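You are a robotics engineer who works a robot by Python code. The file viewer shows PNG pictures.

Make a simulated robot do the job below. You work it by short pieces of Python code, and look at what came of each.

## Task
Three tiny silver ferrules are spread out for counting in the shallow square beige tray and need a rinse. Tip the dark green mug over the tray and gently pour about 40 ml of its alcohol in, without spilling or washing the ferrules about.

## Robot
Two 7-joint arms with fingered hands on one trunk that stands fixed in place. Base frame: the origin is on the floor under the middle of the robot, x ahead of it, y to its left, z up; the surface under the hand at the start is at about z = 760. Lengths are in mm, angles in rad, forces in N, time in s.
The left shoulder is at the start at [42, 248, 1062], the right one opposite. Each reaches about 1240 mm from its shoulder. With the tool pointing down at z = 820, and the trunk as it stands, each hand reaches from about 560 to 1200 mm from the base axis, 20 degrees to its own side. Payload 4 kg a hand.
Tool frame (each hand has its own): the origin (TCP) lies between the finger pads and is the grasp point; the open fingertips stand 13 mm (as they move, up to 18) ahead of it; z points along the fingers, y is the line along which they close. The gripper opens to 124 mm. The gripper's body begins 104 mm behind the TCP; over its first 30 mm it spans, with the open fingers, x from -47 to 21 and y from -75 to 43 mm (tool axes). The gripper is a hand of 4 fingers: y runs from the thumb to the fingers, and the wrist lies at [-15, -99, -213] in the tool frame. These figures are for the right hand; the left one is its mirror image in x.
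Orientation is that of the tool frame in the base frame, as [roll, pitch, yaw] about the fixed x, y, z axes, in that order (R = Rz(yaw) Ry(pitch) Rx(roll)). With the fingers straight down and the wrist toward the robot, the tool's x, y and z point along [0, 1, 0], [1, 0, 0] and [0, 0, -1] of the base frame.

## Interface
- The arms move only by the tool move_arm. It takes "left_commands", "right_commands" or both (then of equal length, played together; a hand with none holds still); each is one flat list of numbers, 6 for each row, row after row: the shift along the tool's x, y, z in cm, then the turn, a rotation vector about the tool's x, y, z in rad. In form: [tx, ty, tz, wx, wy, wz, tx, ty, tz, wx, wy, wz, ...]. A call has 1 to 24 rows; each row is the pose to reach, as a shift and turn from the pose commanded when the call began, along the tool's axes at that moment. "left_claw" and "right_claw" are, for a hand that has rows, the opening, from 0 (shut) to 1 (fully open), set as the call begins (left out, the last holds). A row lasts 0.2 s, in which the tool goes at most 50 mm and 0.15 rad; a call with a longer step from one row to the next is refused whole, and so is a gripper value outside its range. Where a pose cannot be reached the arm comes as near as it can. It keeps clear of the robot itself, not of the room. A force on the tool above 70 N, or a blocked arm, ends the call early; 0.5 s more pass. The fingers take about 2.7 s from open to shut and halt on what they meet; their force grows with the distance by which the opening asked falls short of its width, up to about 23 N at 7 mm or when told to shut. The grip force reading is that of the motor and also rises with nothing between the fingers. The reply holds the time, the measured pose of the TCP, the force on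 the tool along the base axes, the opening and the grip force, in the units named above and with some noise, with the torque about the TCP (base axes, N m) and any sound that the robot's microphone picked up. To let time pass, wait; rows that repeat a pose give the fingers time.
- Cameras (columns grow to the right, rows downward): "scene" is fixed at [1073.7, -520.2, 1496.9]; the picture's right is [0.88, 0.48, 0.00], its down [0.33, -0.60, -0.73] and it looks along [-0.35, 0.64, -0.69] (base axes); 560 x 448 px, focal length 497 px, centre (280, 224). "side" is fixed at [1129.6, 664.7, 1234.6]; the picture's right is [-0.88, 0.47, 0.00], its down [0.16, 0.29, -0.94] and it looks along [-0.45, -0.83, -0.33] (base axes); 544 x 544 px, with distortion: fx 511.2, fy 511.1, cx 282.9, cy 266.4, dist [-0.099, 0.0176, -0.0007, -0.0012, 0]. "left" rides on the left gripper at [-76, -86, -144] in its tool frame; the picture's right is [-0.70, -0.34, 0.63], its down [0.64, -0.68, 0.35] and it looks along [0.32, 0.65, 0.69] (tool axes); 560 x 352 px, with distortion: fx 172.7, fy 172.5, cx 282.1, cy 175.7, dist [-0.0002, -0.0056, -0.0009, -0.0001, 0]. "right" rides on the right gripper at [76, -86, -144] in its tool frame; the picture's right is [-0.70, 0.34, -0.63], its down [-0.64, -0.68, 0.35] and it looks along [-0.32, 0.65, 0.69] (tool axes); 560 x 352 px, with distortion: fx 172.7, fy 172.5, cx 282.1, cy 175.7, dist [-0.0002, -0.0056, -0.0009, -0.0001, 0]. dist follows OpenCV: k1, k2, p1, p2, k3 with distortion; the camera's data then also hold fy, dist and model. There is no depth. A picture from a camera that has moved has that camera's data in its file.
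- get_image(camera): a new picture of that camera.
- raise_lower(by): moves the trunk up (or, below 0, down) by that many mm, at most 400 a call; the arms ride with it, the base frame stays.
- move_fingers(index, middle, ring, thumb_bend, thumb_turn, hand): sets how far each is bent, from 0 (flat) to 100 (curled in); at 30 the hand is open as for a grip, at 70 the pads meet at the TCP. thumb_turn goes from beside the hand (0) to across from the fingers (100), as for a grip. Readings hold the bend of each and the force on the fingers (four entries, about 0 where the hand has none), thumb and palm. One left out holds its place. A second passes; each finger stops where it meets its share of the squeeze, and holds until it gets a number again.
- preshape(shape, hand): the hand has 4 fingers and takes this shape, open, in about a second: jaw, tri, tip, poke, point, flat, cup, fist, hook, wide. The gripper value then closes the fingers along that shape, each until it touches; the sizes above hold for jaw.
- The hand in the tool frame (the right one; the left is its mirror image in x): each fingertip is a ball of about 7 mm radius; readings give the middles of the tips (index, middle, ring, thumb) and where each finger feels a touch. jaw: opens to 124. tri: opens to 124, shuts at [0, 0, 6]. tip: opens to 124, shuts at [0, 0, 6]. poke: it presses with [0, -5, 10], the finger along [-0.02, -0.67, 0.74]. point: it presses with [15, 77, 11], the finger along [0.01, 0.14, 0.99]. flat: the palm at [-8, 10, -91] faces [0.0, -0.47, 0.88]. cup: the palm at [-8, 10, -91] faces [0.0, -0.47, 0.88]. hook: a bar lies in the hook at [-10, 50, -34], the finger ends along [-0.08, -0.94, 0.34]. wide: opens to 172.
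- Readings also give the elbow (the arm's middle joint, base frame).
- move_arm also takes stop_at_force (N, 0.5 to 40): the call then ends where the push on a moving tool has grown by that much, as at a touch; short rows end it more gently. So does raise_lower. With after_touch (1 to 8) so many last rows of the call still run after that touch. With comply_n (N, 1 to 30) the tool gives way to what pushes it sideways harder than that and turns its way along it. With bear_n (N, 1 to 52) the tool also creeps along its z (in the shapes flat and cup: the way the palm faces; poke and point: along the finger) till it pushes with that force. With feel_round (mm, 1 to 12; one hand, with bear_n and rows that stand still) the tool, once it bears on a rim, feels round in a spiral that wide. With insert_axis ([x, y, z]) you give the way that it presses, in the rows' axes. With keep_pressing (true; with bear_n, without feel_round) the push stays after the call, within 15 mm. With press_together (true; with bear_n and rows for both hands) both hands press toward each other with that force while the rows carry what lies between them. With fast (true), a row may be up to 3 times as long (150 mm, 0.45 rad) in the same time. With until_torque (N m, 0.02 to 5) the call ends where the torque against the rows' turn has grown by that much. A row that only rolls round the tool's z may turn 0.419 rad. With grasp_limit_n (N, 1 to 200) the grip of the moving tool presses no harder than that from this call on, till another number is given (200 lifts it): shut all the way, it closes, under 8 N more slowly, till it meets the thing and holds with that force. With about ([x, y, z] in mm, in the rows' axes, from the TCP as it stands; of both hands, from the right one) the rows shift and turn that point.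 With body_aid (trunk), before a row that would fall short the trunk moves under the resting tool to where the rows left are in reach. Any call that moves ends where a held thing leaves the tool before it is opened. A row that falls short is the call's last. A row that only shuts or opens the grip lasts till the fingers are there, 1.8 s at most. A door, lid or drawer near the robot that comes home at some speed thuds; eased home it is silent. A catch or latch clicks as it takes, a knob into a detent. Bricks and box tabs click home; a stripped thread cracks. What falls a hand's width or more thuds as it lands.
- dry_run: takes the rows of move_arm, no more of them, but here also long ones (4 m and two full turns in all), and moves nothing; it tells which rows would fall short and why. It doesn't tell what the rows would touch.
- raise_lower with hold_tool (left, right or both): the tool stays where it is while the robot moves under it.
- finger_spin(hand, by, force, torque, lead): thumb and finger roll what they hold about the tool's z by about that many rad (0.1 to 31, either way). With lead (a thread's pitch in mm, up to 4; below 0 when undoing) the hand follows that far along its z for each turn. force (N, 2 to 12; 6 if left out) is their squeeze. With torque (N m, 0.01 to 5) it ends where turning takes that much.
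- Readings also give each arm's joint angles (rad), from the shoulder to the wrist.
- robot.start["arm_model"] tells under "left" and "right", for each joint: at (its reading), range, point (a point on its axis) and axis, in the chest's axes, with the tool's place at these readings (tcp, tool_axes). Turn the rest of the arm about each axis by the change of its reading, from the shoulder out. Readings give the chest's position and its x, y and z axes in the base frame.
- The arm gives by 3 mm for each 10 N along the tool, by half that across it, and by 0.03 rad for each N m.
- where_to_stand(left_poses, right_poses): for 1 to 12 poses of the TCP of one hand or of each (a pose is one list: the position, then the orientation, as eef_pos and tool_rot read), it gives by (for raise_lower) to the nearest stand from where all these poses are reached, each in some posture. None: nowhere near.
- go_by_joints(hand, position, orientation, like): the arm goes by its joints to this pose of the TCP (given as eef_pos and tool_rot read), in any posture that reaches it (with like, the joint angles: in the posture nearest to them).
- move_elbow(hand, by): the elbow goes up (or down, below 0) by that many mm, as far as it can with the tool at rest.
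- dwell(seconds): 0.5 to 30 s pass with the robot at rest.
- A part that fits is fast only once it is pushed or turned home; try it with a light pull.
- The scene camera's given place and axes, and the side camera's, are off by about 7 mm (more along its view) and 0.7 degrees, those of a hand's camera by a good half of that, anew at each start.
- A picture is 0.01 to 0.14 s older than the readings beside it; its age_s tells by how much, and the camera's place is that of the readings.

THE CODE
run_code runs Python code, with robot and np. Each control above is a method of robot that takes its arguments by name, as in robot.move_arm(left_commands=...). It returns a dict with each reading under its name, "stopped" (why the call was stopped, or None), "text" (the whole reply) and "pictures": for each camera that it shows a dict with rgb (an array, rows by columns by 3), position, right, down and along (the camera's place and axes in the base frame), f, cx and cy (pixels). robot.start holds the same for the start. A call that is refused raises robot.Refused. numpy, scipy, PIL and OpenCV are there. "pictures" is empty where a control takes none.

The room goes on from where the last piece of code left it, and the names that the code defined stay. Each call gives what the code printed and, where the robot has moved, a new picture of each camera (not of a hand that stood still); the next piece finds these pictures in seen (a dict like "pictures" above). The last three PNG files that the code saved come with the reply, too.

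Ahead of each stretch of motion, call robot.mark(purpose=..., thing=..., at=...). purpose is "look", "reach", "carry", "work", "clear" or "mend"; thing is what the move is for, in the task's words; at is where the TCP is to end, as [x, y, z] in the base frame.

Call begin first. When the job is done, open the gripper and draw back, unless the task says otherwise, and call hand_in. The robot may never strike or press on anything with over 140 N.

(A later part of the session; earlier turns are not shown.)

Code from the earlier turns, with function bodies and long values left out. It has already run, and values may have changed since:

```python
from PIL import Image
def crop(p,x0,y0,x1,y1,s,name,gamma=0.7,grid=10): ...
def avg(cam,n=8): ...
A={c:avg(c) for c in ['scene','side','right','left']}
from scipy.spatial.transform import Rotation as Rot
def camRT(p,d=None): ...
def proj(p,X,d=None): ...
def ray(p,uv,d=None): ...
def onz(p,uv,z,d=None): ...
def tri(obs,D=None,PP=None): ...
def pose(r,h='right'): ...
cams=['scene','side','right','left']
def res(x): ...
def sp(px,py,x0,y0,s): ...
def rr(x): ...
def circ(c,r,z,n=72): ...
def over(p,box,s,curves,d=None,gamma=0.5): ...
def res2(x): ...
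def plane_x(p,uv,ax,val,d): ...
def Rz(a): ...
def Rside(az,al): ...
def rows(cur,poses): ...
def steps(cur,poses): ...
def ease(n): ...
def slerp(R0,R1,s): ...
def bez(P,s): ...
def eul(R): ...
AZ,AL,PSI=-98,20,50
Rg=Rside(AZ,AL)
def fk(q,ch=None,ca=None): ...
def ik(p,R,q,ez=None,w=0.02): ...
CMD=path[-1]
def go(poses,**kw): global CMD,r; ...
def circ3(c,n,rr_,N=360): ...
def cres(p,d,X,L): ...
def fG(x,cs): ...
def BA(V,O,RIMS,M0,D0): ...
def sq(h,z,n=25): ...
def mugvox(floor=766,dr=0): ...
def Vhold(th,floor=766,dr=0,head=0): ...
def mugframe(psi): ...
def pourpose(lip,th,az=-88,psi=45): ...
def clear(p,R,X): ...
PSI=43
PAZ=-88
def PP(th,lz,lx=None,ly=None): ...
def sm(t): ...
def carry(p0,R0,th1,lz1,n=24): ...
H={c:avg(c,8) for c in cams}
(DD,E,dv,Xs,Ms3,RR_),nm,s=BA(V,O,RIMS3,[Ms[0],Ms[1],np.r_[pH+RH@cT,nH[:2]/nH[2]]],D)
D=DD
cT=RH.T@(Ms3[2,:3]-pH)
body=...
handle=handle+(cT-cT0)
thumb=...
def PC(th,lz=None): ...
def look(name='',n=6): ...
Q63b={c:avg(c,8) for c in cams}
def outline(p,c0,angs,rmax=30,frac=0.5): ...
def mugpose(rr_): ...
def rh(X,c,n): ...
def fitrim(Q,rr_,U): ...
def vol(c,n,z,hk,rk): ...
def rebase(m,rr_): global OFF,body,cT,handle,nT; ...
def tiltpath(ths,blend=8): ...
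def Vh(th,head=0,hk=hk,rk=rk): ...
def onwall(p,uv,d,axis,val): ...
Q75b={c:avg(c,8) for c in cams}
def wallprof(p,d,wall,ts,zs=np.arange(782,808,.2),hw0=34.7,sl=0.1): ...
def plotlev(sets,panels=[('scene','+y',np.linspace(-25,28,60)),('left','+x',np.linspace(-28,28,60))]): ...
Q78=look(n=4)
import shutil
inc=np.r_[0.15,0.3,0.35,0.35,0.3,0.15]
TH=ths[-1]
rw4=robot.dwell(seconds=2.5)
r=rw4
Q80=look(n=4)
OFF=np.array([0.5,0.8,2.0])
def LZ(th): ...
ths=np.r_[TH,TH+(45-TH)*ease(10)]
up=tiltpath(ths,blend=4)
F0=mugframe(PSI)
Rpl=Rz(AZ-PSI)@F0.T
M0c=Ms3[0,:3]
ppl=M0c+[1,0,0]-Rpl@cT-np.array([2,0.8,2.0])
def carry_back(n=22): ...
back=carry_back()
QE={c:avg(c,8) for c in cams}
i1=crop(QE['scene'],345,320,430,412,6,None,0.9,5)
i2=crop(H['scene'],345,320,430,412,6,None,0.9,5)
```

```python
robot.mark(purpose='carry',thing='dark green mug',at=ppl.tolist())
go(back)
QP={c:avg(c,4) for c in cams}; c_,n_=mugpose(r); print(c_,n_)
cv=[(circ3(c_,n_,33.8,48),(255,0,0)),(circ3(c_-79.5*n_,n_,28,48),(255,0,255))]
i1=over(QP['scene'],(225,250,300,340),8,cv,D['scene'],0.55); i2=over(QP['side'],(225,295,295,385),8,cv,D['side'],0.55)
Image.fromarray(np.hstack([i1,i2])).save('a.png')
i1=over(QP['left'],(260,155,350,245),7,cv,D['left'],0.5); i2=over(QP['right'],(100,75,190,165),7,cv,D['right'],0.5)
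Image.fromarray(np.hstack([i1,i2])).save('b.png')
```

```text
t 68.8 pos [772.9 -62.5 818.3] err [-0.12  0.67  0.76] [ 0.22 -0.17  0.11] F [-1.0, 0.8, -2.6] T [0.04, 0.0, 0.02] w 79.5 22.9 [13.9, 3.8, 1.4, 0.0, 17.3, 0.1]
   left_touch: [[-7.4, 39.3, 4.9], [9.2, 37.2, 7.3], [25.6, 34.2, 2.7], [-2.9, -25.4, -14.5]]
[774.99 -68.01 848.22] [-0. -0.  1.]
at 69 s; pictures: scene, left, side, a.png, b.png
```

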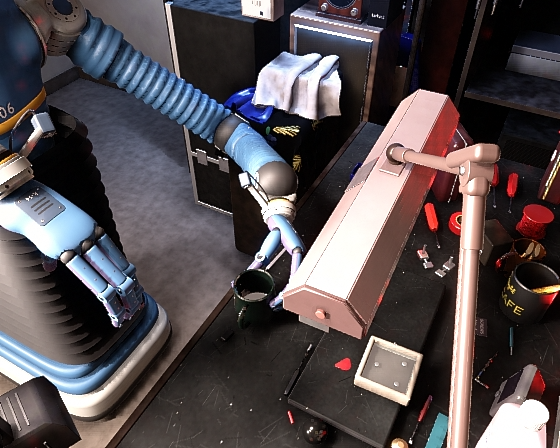

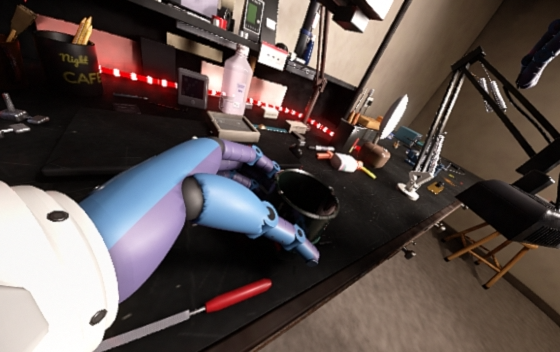

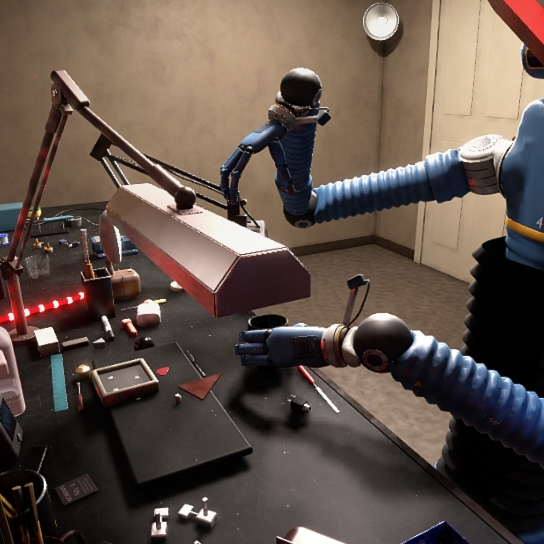

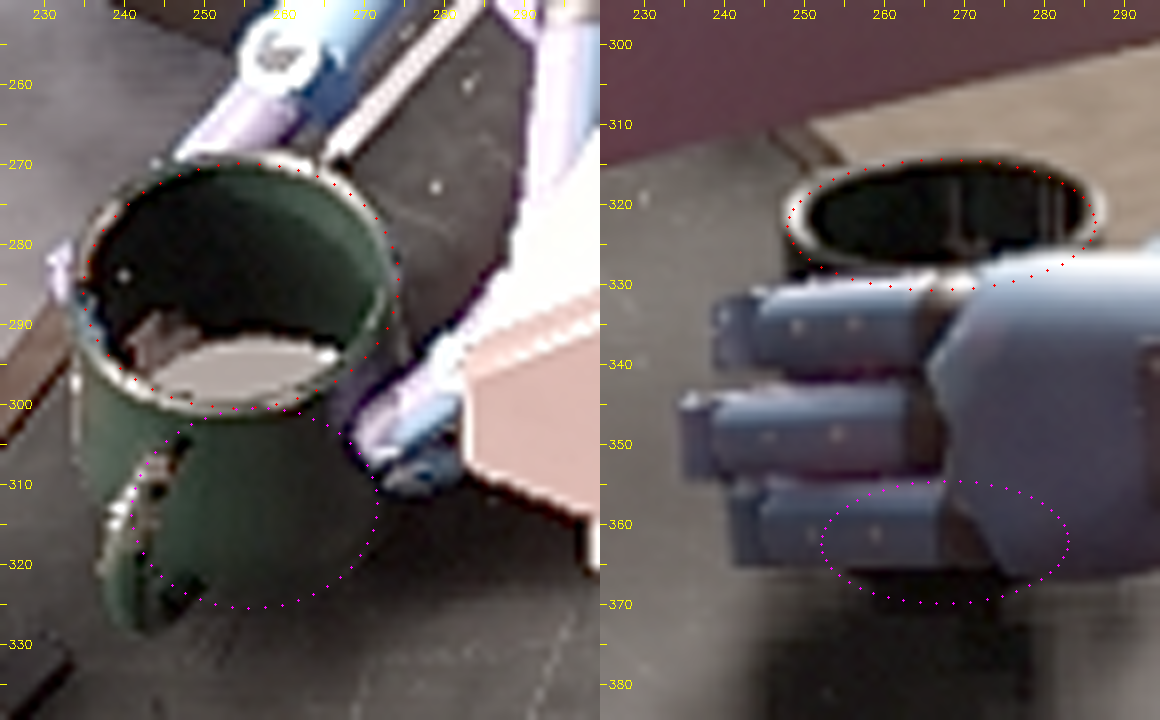

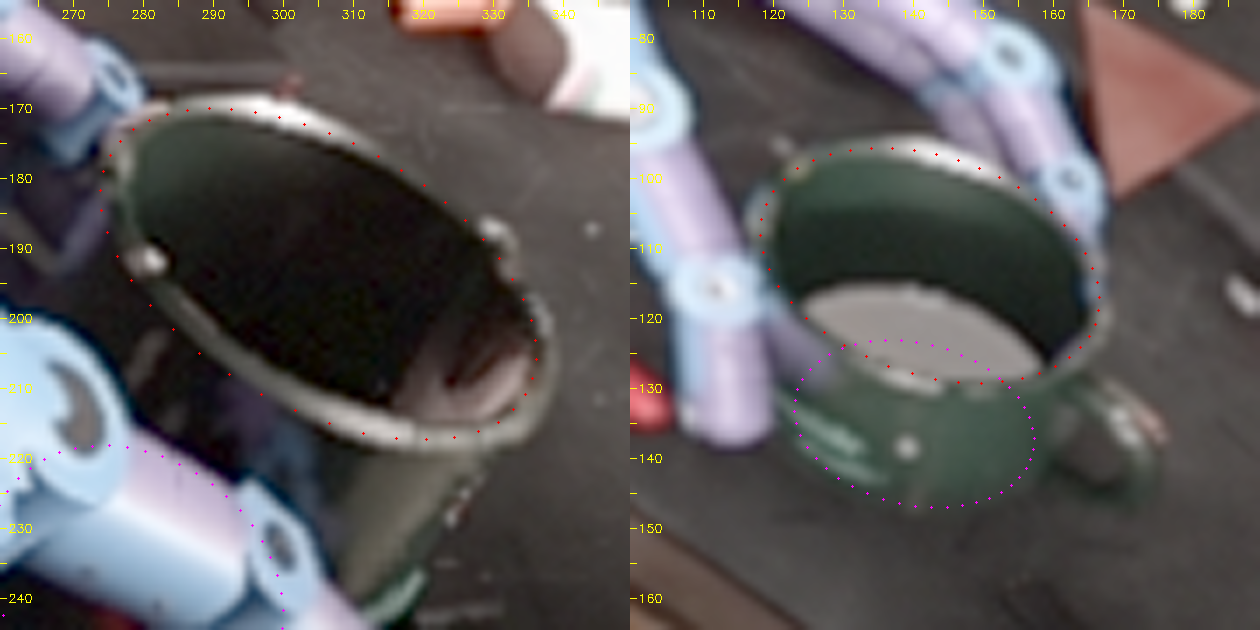

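```python
p0,R0=CMD
go([(p0+np.array([0.15*i,0,-2.0*i]),R0) for i in range(1,8)],stop_at_force=2.5)
```

```text
STOPPED stopped in row 7 (left hand): the force on the tool changed by as much as was asked; the commanded pose now lies on the row's line, as far along as the tool got
t 70.8 pos [772.6 -61.3 809.1] err [0. 0. 0.] [0. 0. 0.] F [1.4, 1.0, -2.4] T [0.01, -0.01, -0.01] w 79.5 22.4 [14.0, 3.8, 1.3, 0.0, 17.3, 0.0]
   left_touch: [[-7.3, 38.9, 5.2], [9.0, 36.1, 6.7], [25.1, 33.6, 1.9], [-3.2, -26.8, -14.3]]
   stopped in row 7 (left hand): the force on the tool changed by as much as was asked; the commanded pose now lies on the row's line, as far along as the tool got
at 71 s; pictures: scene, left, side
```

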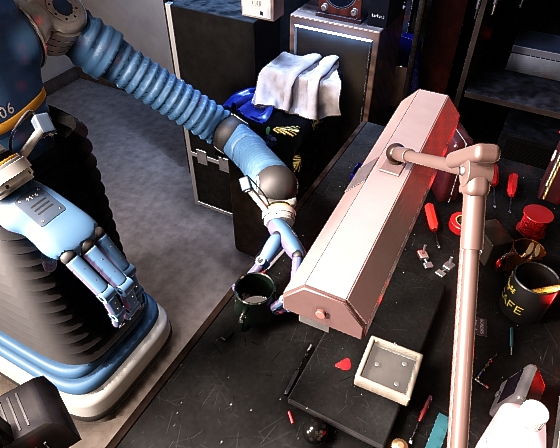

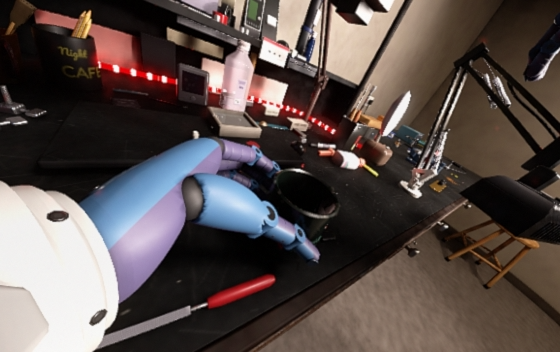

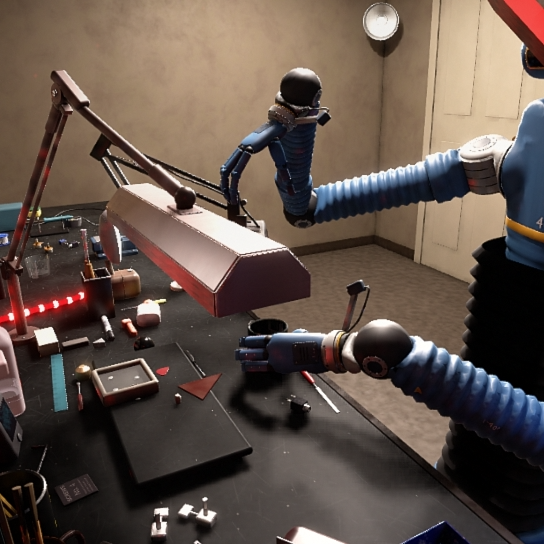

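```python
p0,R0=CMD
pend=np.array([735,130,925.])
robot.mark(purpose='clear',thing='dark green mug',at=pend.tolist())
p1=p0+[0,0,-1.5]
go([(p1,R0)]*4,left_claw=0.86)
print(r['left_fingertips'])
if r['left_width']>98 and max(r['left_finger forces'])<1:
    out=[(bez([p1,p1-90*R0[:,2],p1-130*R0[:,2]+[-10,0,15],pend],s_),R0) for s_ in ease(11)]
    print(steps(CMD,out)); go(out)
QF={c:avg(c,6) for c in cams}
cv=[(circ3(M0c,np.array([0,0,1.]),33.8,48),(255,0,0))]
Image.fromarray(over(QF['scene'],(215,240,455,430),4.5,cv,D['scene'],0.6)).save('a.png')
i1=crop(QF['side'],80,305,320,445,4.5,None,0.55,10); i2=crop(A['side'],80,305,320,445,4.5,None,0.55,10)
Image.fromarray(np.vstack([i1,i2])).save('b.png')
```

```text
t 72.1 pos [771.5 -61.2 807.3] err [-1.1  0.1 -0.3] [0. 0. 0.] F [-0.6, 0.1, 0.0] T [0.01, -0.02, -0.02] w 97.7 0.1 [0.1, 0.0, 0.0, 0.0, 0.1, 0.0]
   left_mean force: [0.01, 0.12, 0.33]
   right_mean force: [0.17, 0.04, 0.01]
[[-7.0, 59.1, 4.7], [9.4, 59.3, 4.7], [26.4, 60.7, 0.1], [-0.1, -63.3, 3.6]]
at 72 s; pictures: scene, left, side, a.png, b.png
```

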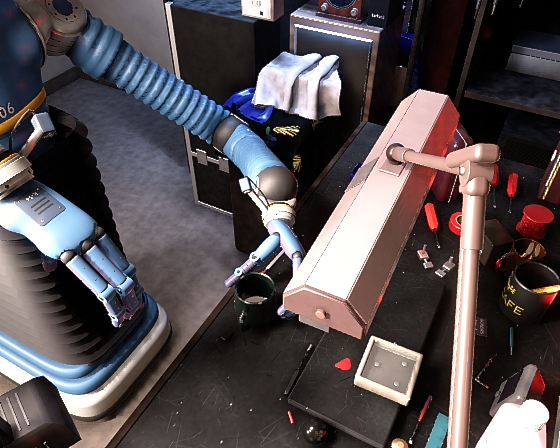

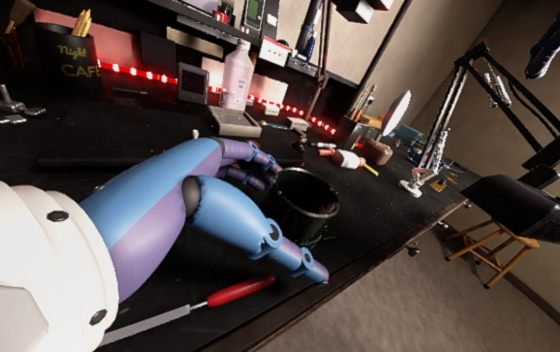

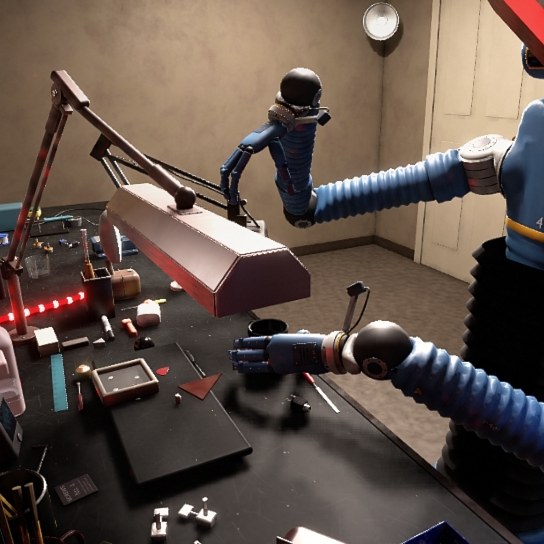

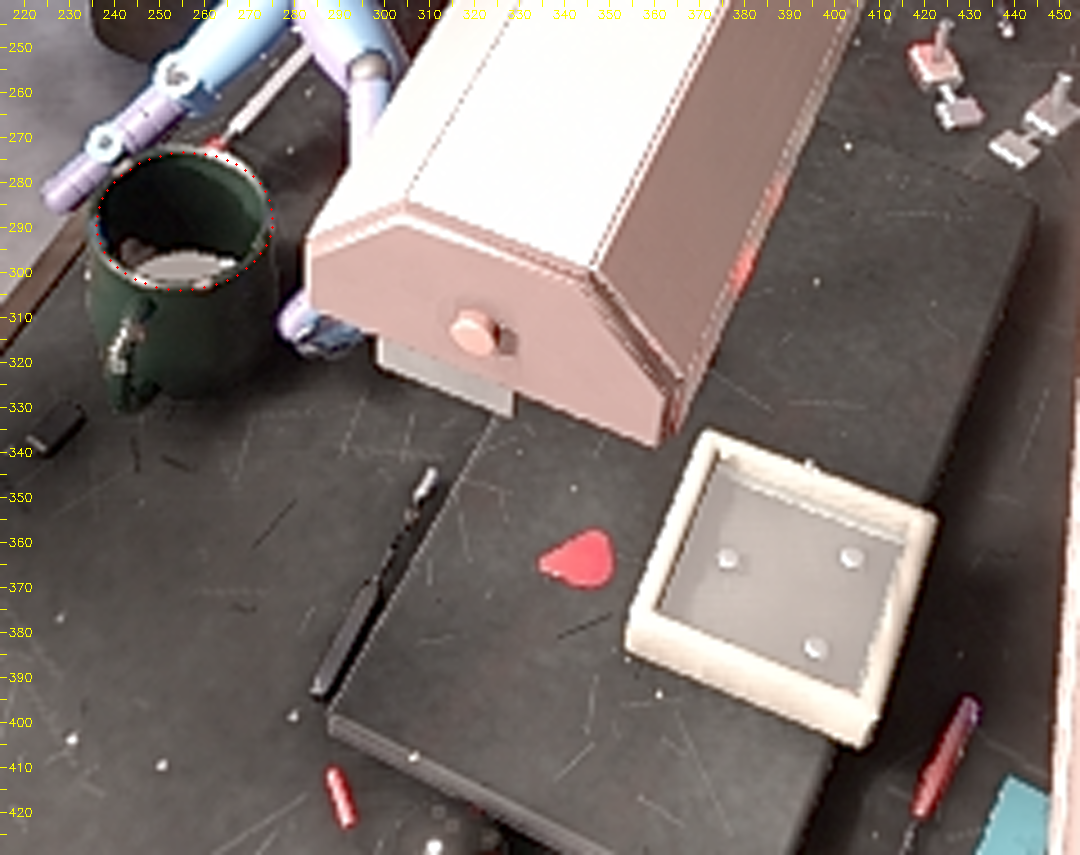

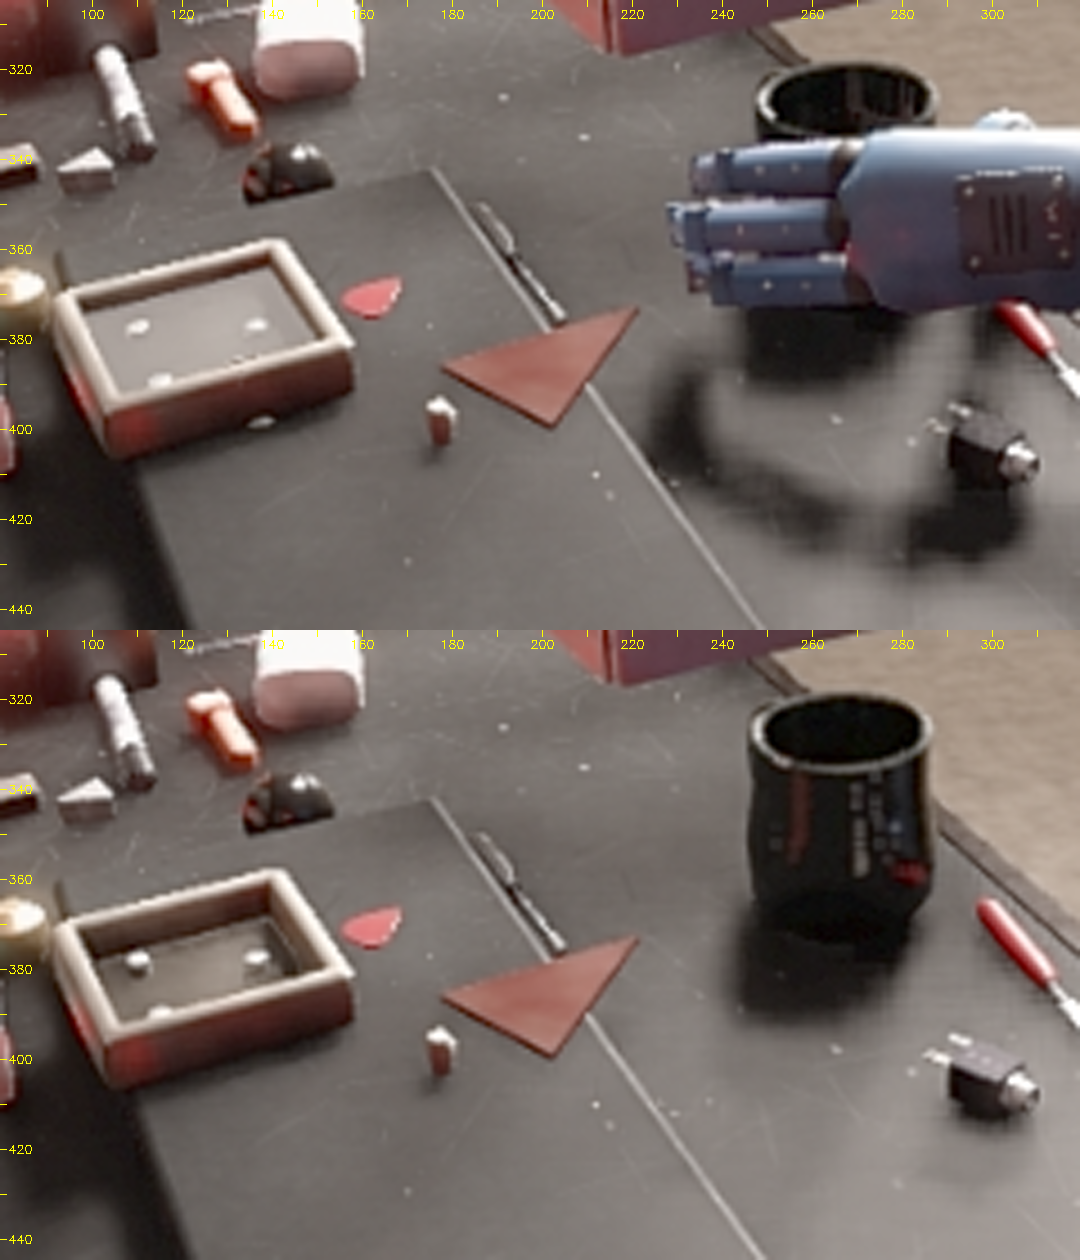

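```python
out=[(bez([p1,p1-90*R0[:,2],p1-130*R0[:,2]+[-10,0,15],pend],s_),R0) for s_ in ease(11)]
print(steps(CMD,out)); go(out)
QF={c:avg(c,8) for c in cams}
i1=crop(QF['scene'],225,260,295,340,8,None,0.5,5); i2=crop(A['scene'],225,260,295,340,8,None,0.5,5)
i3=crop(QF['right'],110,85,180,165,8,None,0.5,5); i4=crop(A['right'],110,85,180,165,8,None,0.5,5)
Image.fromarray(np.vstack([np.hstack([i1,i2]),np.hstack([i3,i4])])).save('a.png')
crop(QF['side'],85,350,185,420,10,'b.png',0.55,5)
def faredge(p,cols_):
    g=p['rgb'].mean(2); o=[]
    for x in cols_:
        v=g[284:301,x]; i=np.argmax(v>70); o.append((x,284+i-1+(70-v[i-1])/(v[i]-v[i-1])))
    return o
Mf=M0c+[-1.5,0.7,0]
for nme,p,c in [('before',A['scene'],M0c),('after',QF['scene'],Mf)]:
    U=faredge(p,range(254,261)); print(nme,np.mean(U,0),[(z,round(float(np.mean([np.hypot(*(onz(p,u,z,D['scene'])[:2]-c[:2])) for u in U])),1)) for z in range(772,794,2)])
```

```text
(np.float64(29.4704708913966), 0.0)
t 75.4 pos [737.1 129.4 925.1] err [ 2.1 -0.6  0.1] [0. 0. 0.] F [0.1, -0.9, -0.5] T [0.01, -0.02, 0.02] w 106.0 0.0 [0.1, 0.0, 0.0, 0.0, 0.0, 0.0]
before [257.   292.25] [(772, 45.6), (774, 44.0), (776, 42.4), (778, 40.8), (780, 39.2), (782, 37.6), (784, 36.0), (786, 34.4), (788, 32.8), (790, 31.1), (792, 29.5)]
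after [257.   295.76] [(772, 35.9), (774, 34.4), (776, 32.8), (778, 31.2), (780, 29.6), (782, 28.0), (784, 26.5), (786, 24.9), (788, 23.3), (790, 21.8), (792, 20.2)]
at 75 s; pictures: scene, left, side, a.png, b.png
```

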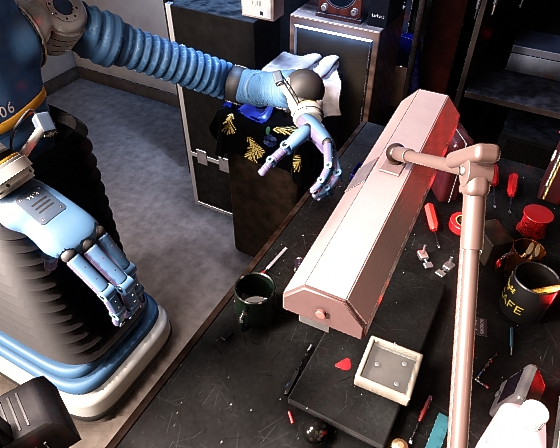

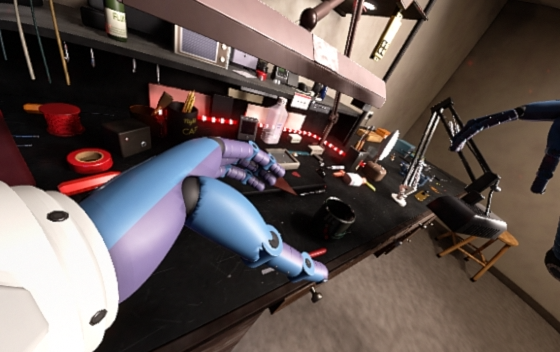

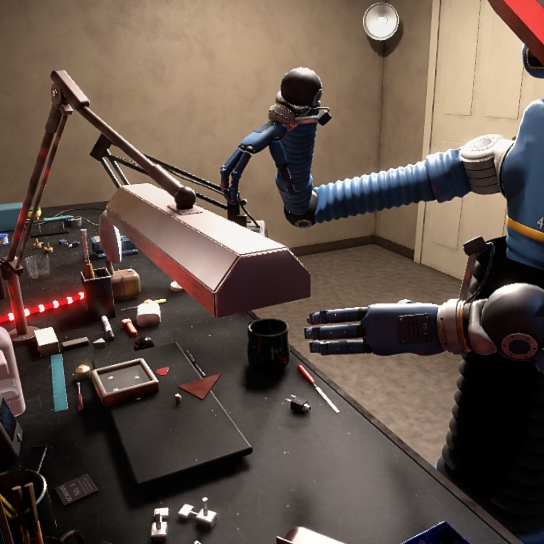

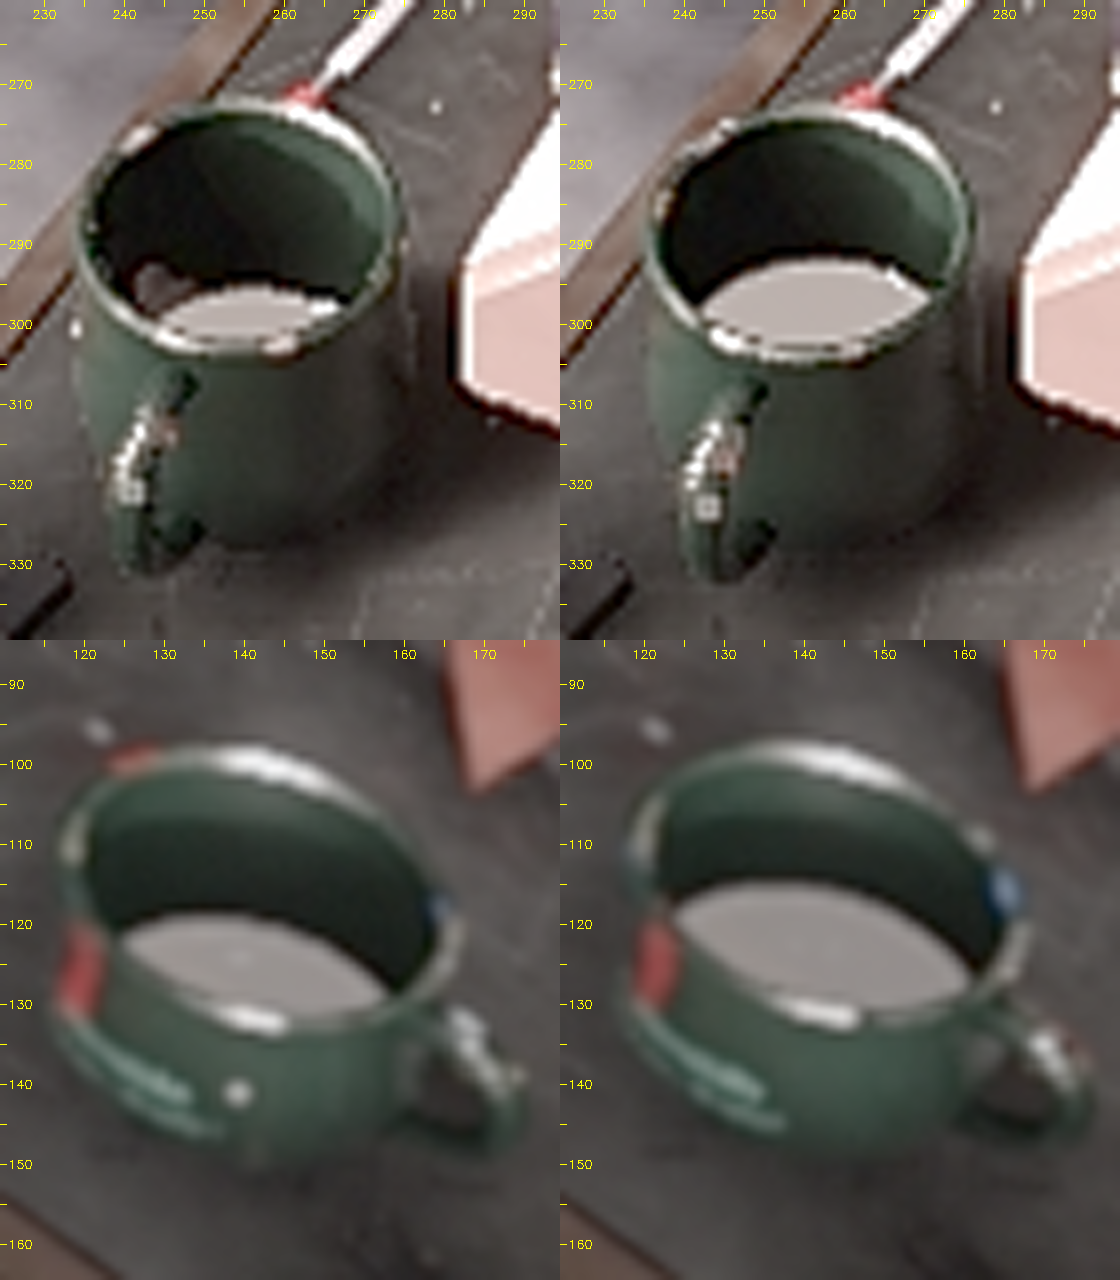

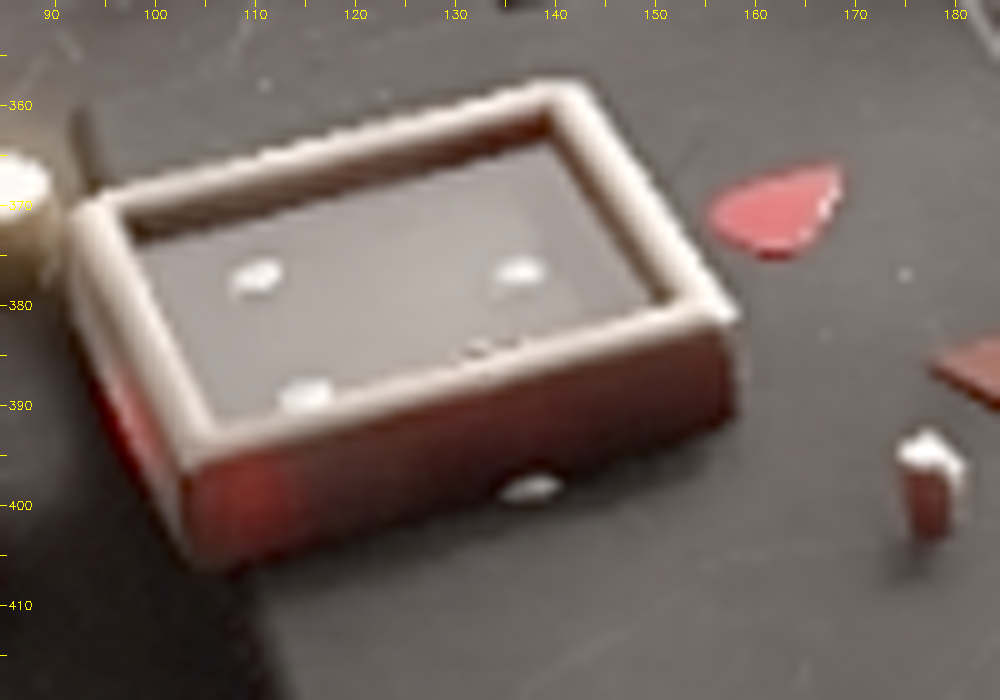

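Request:
hand_in()

```text
Handed in.
```

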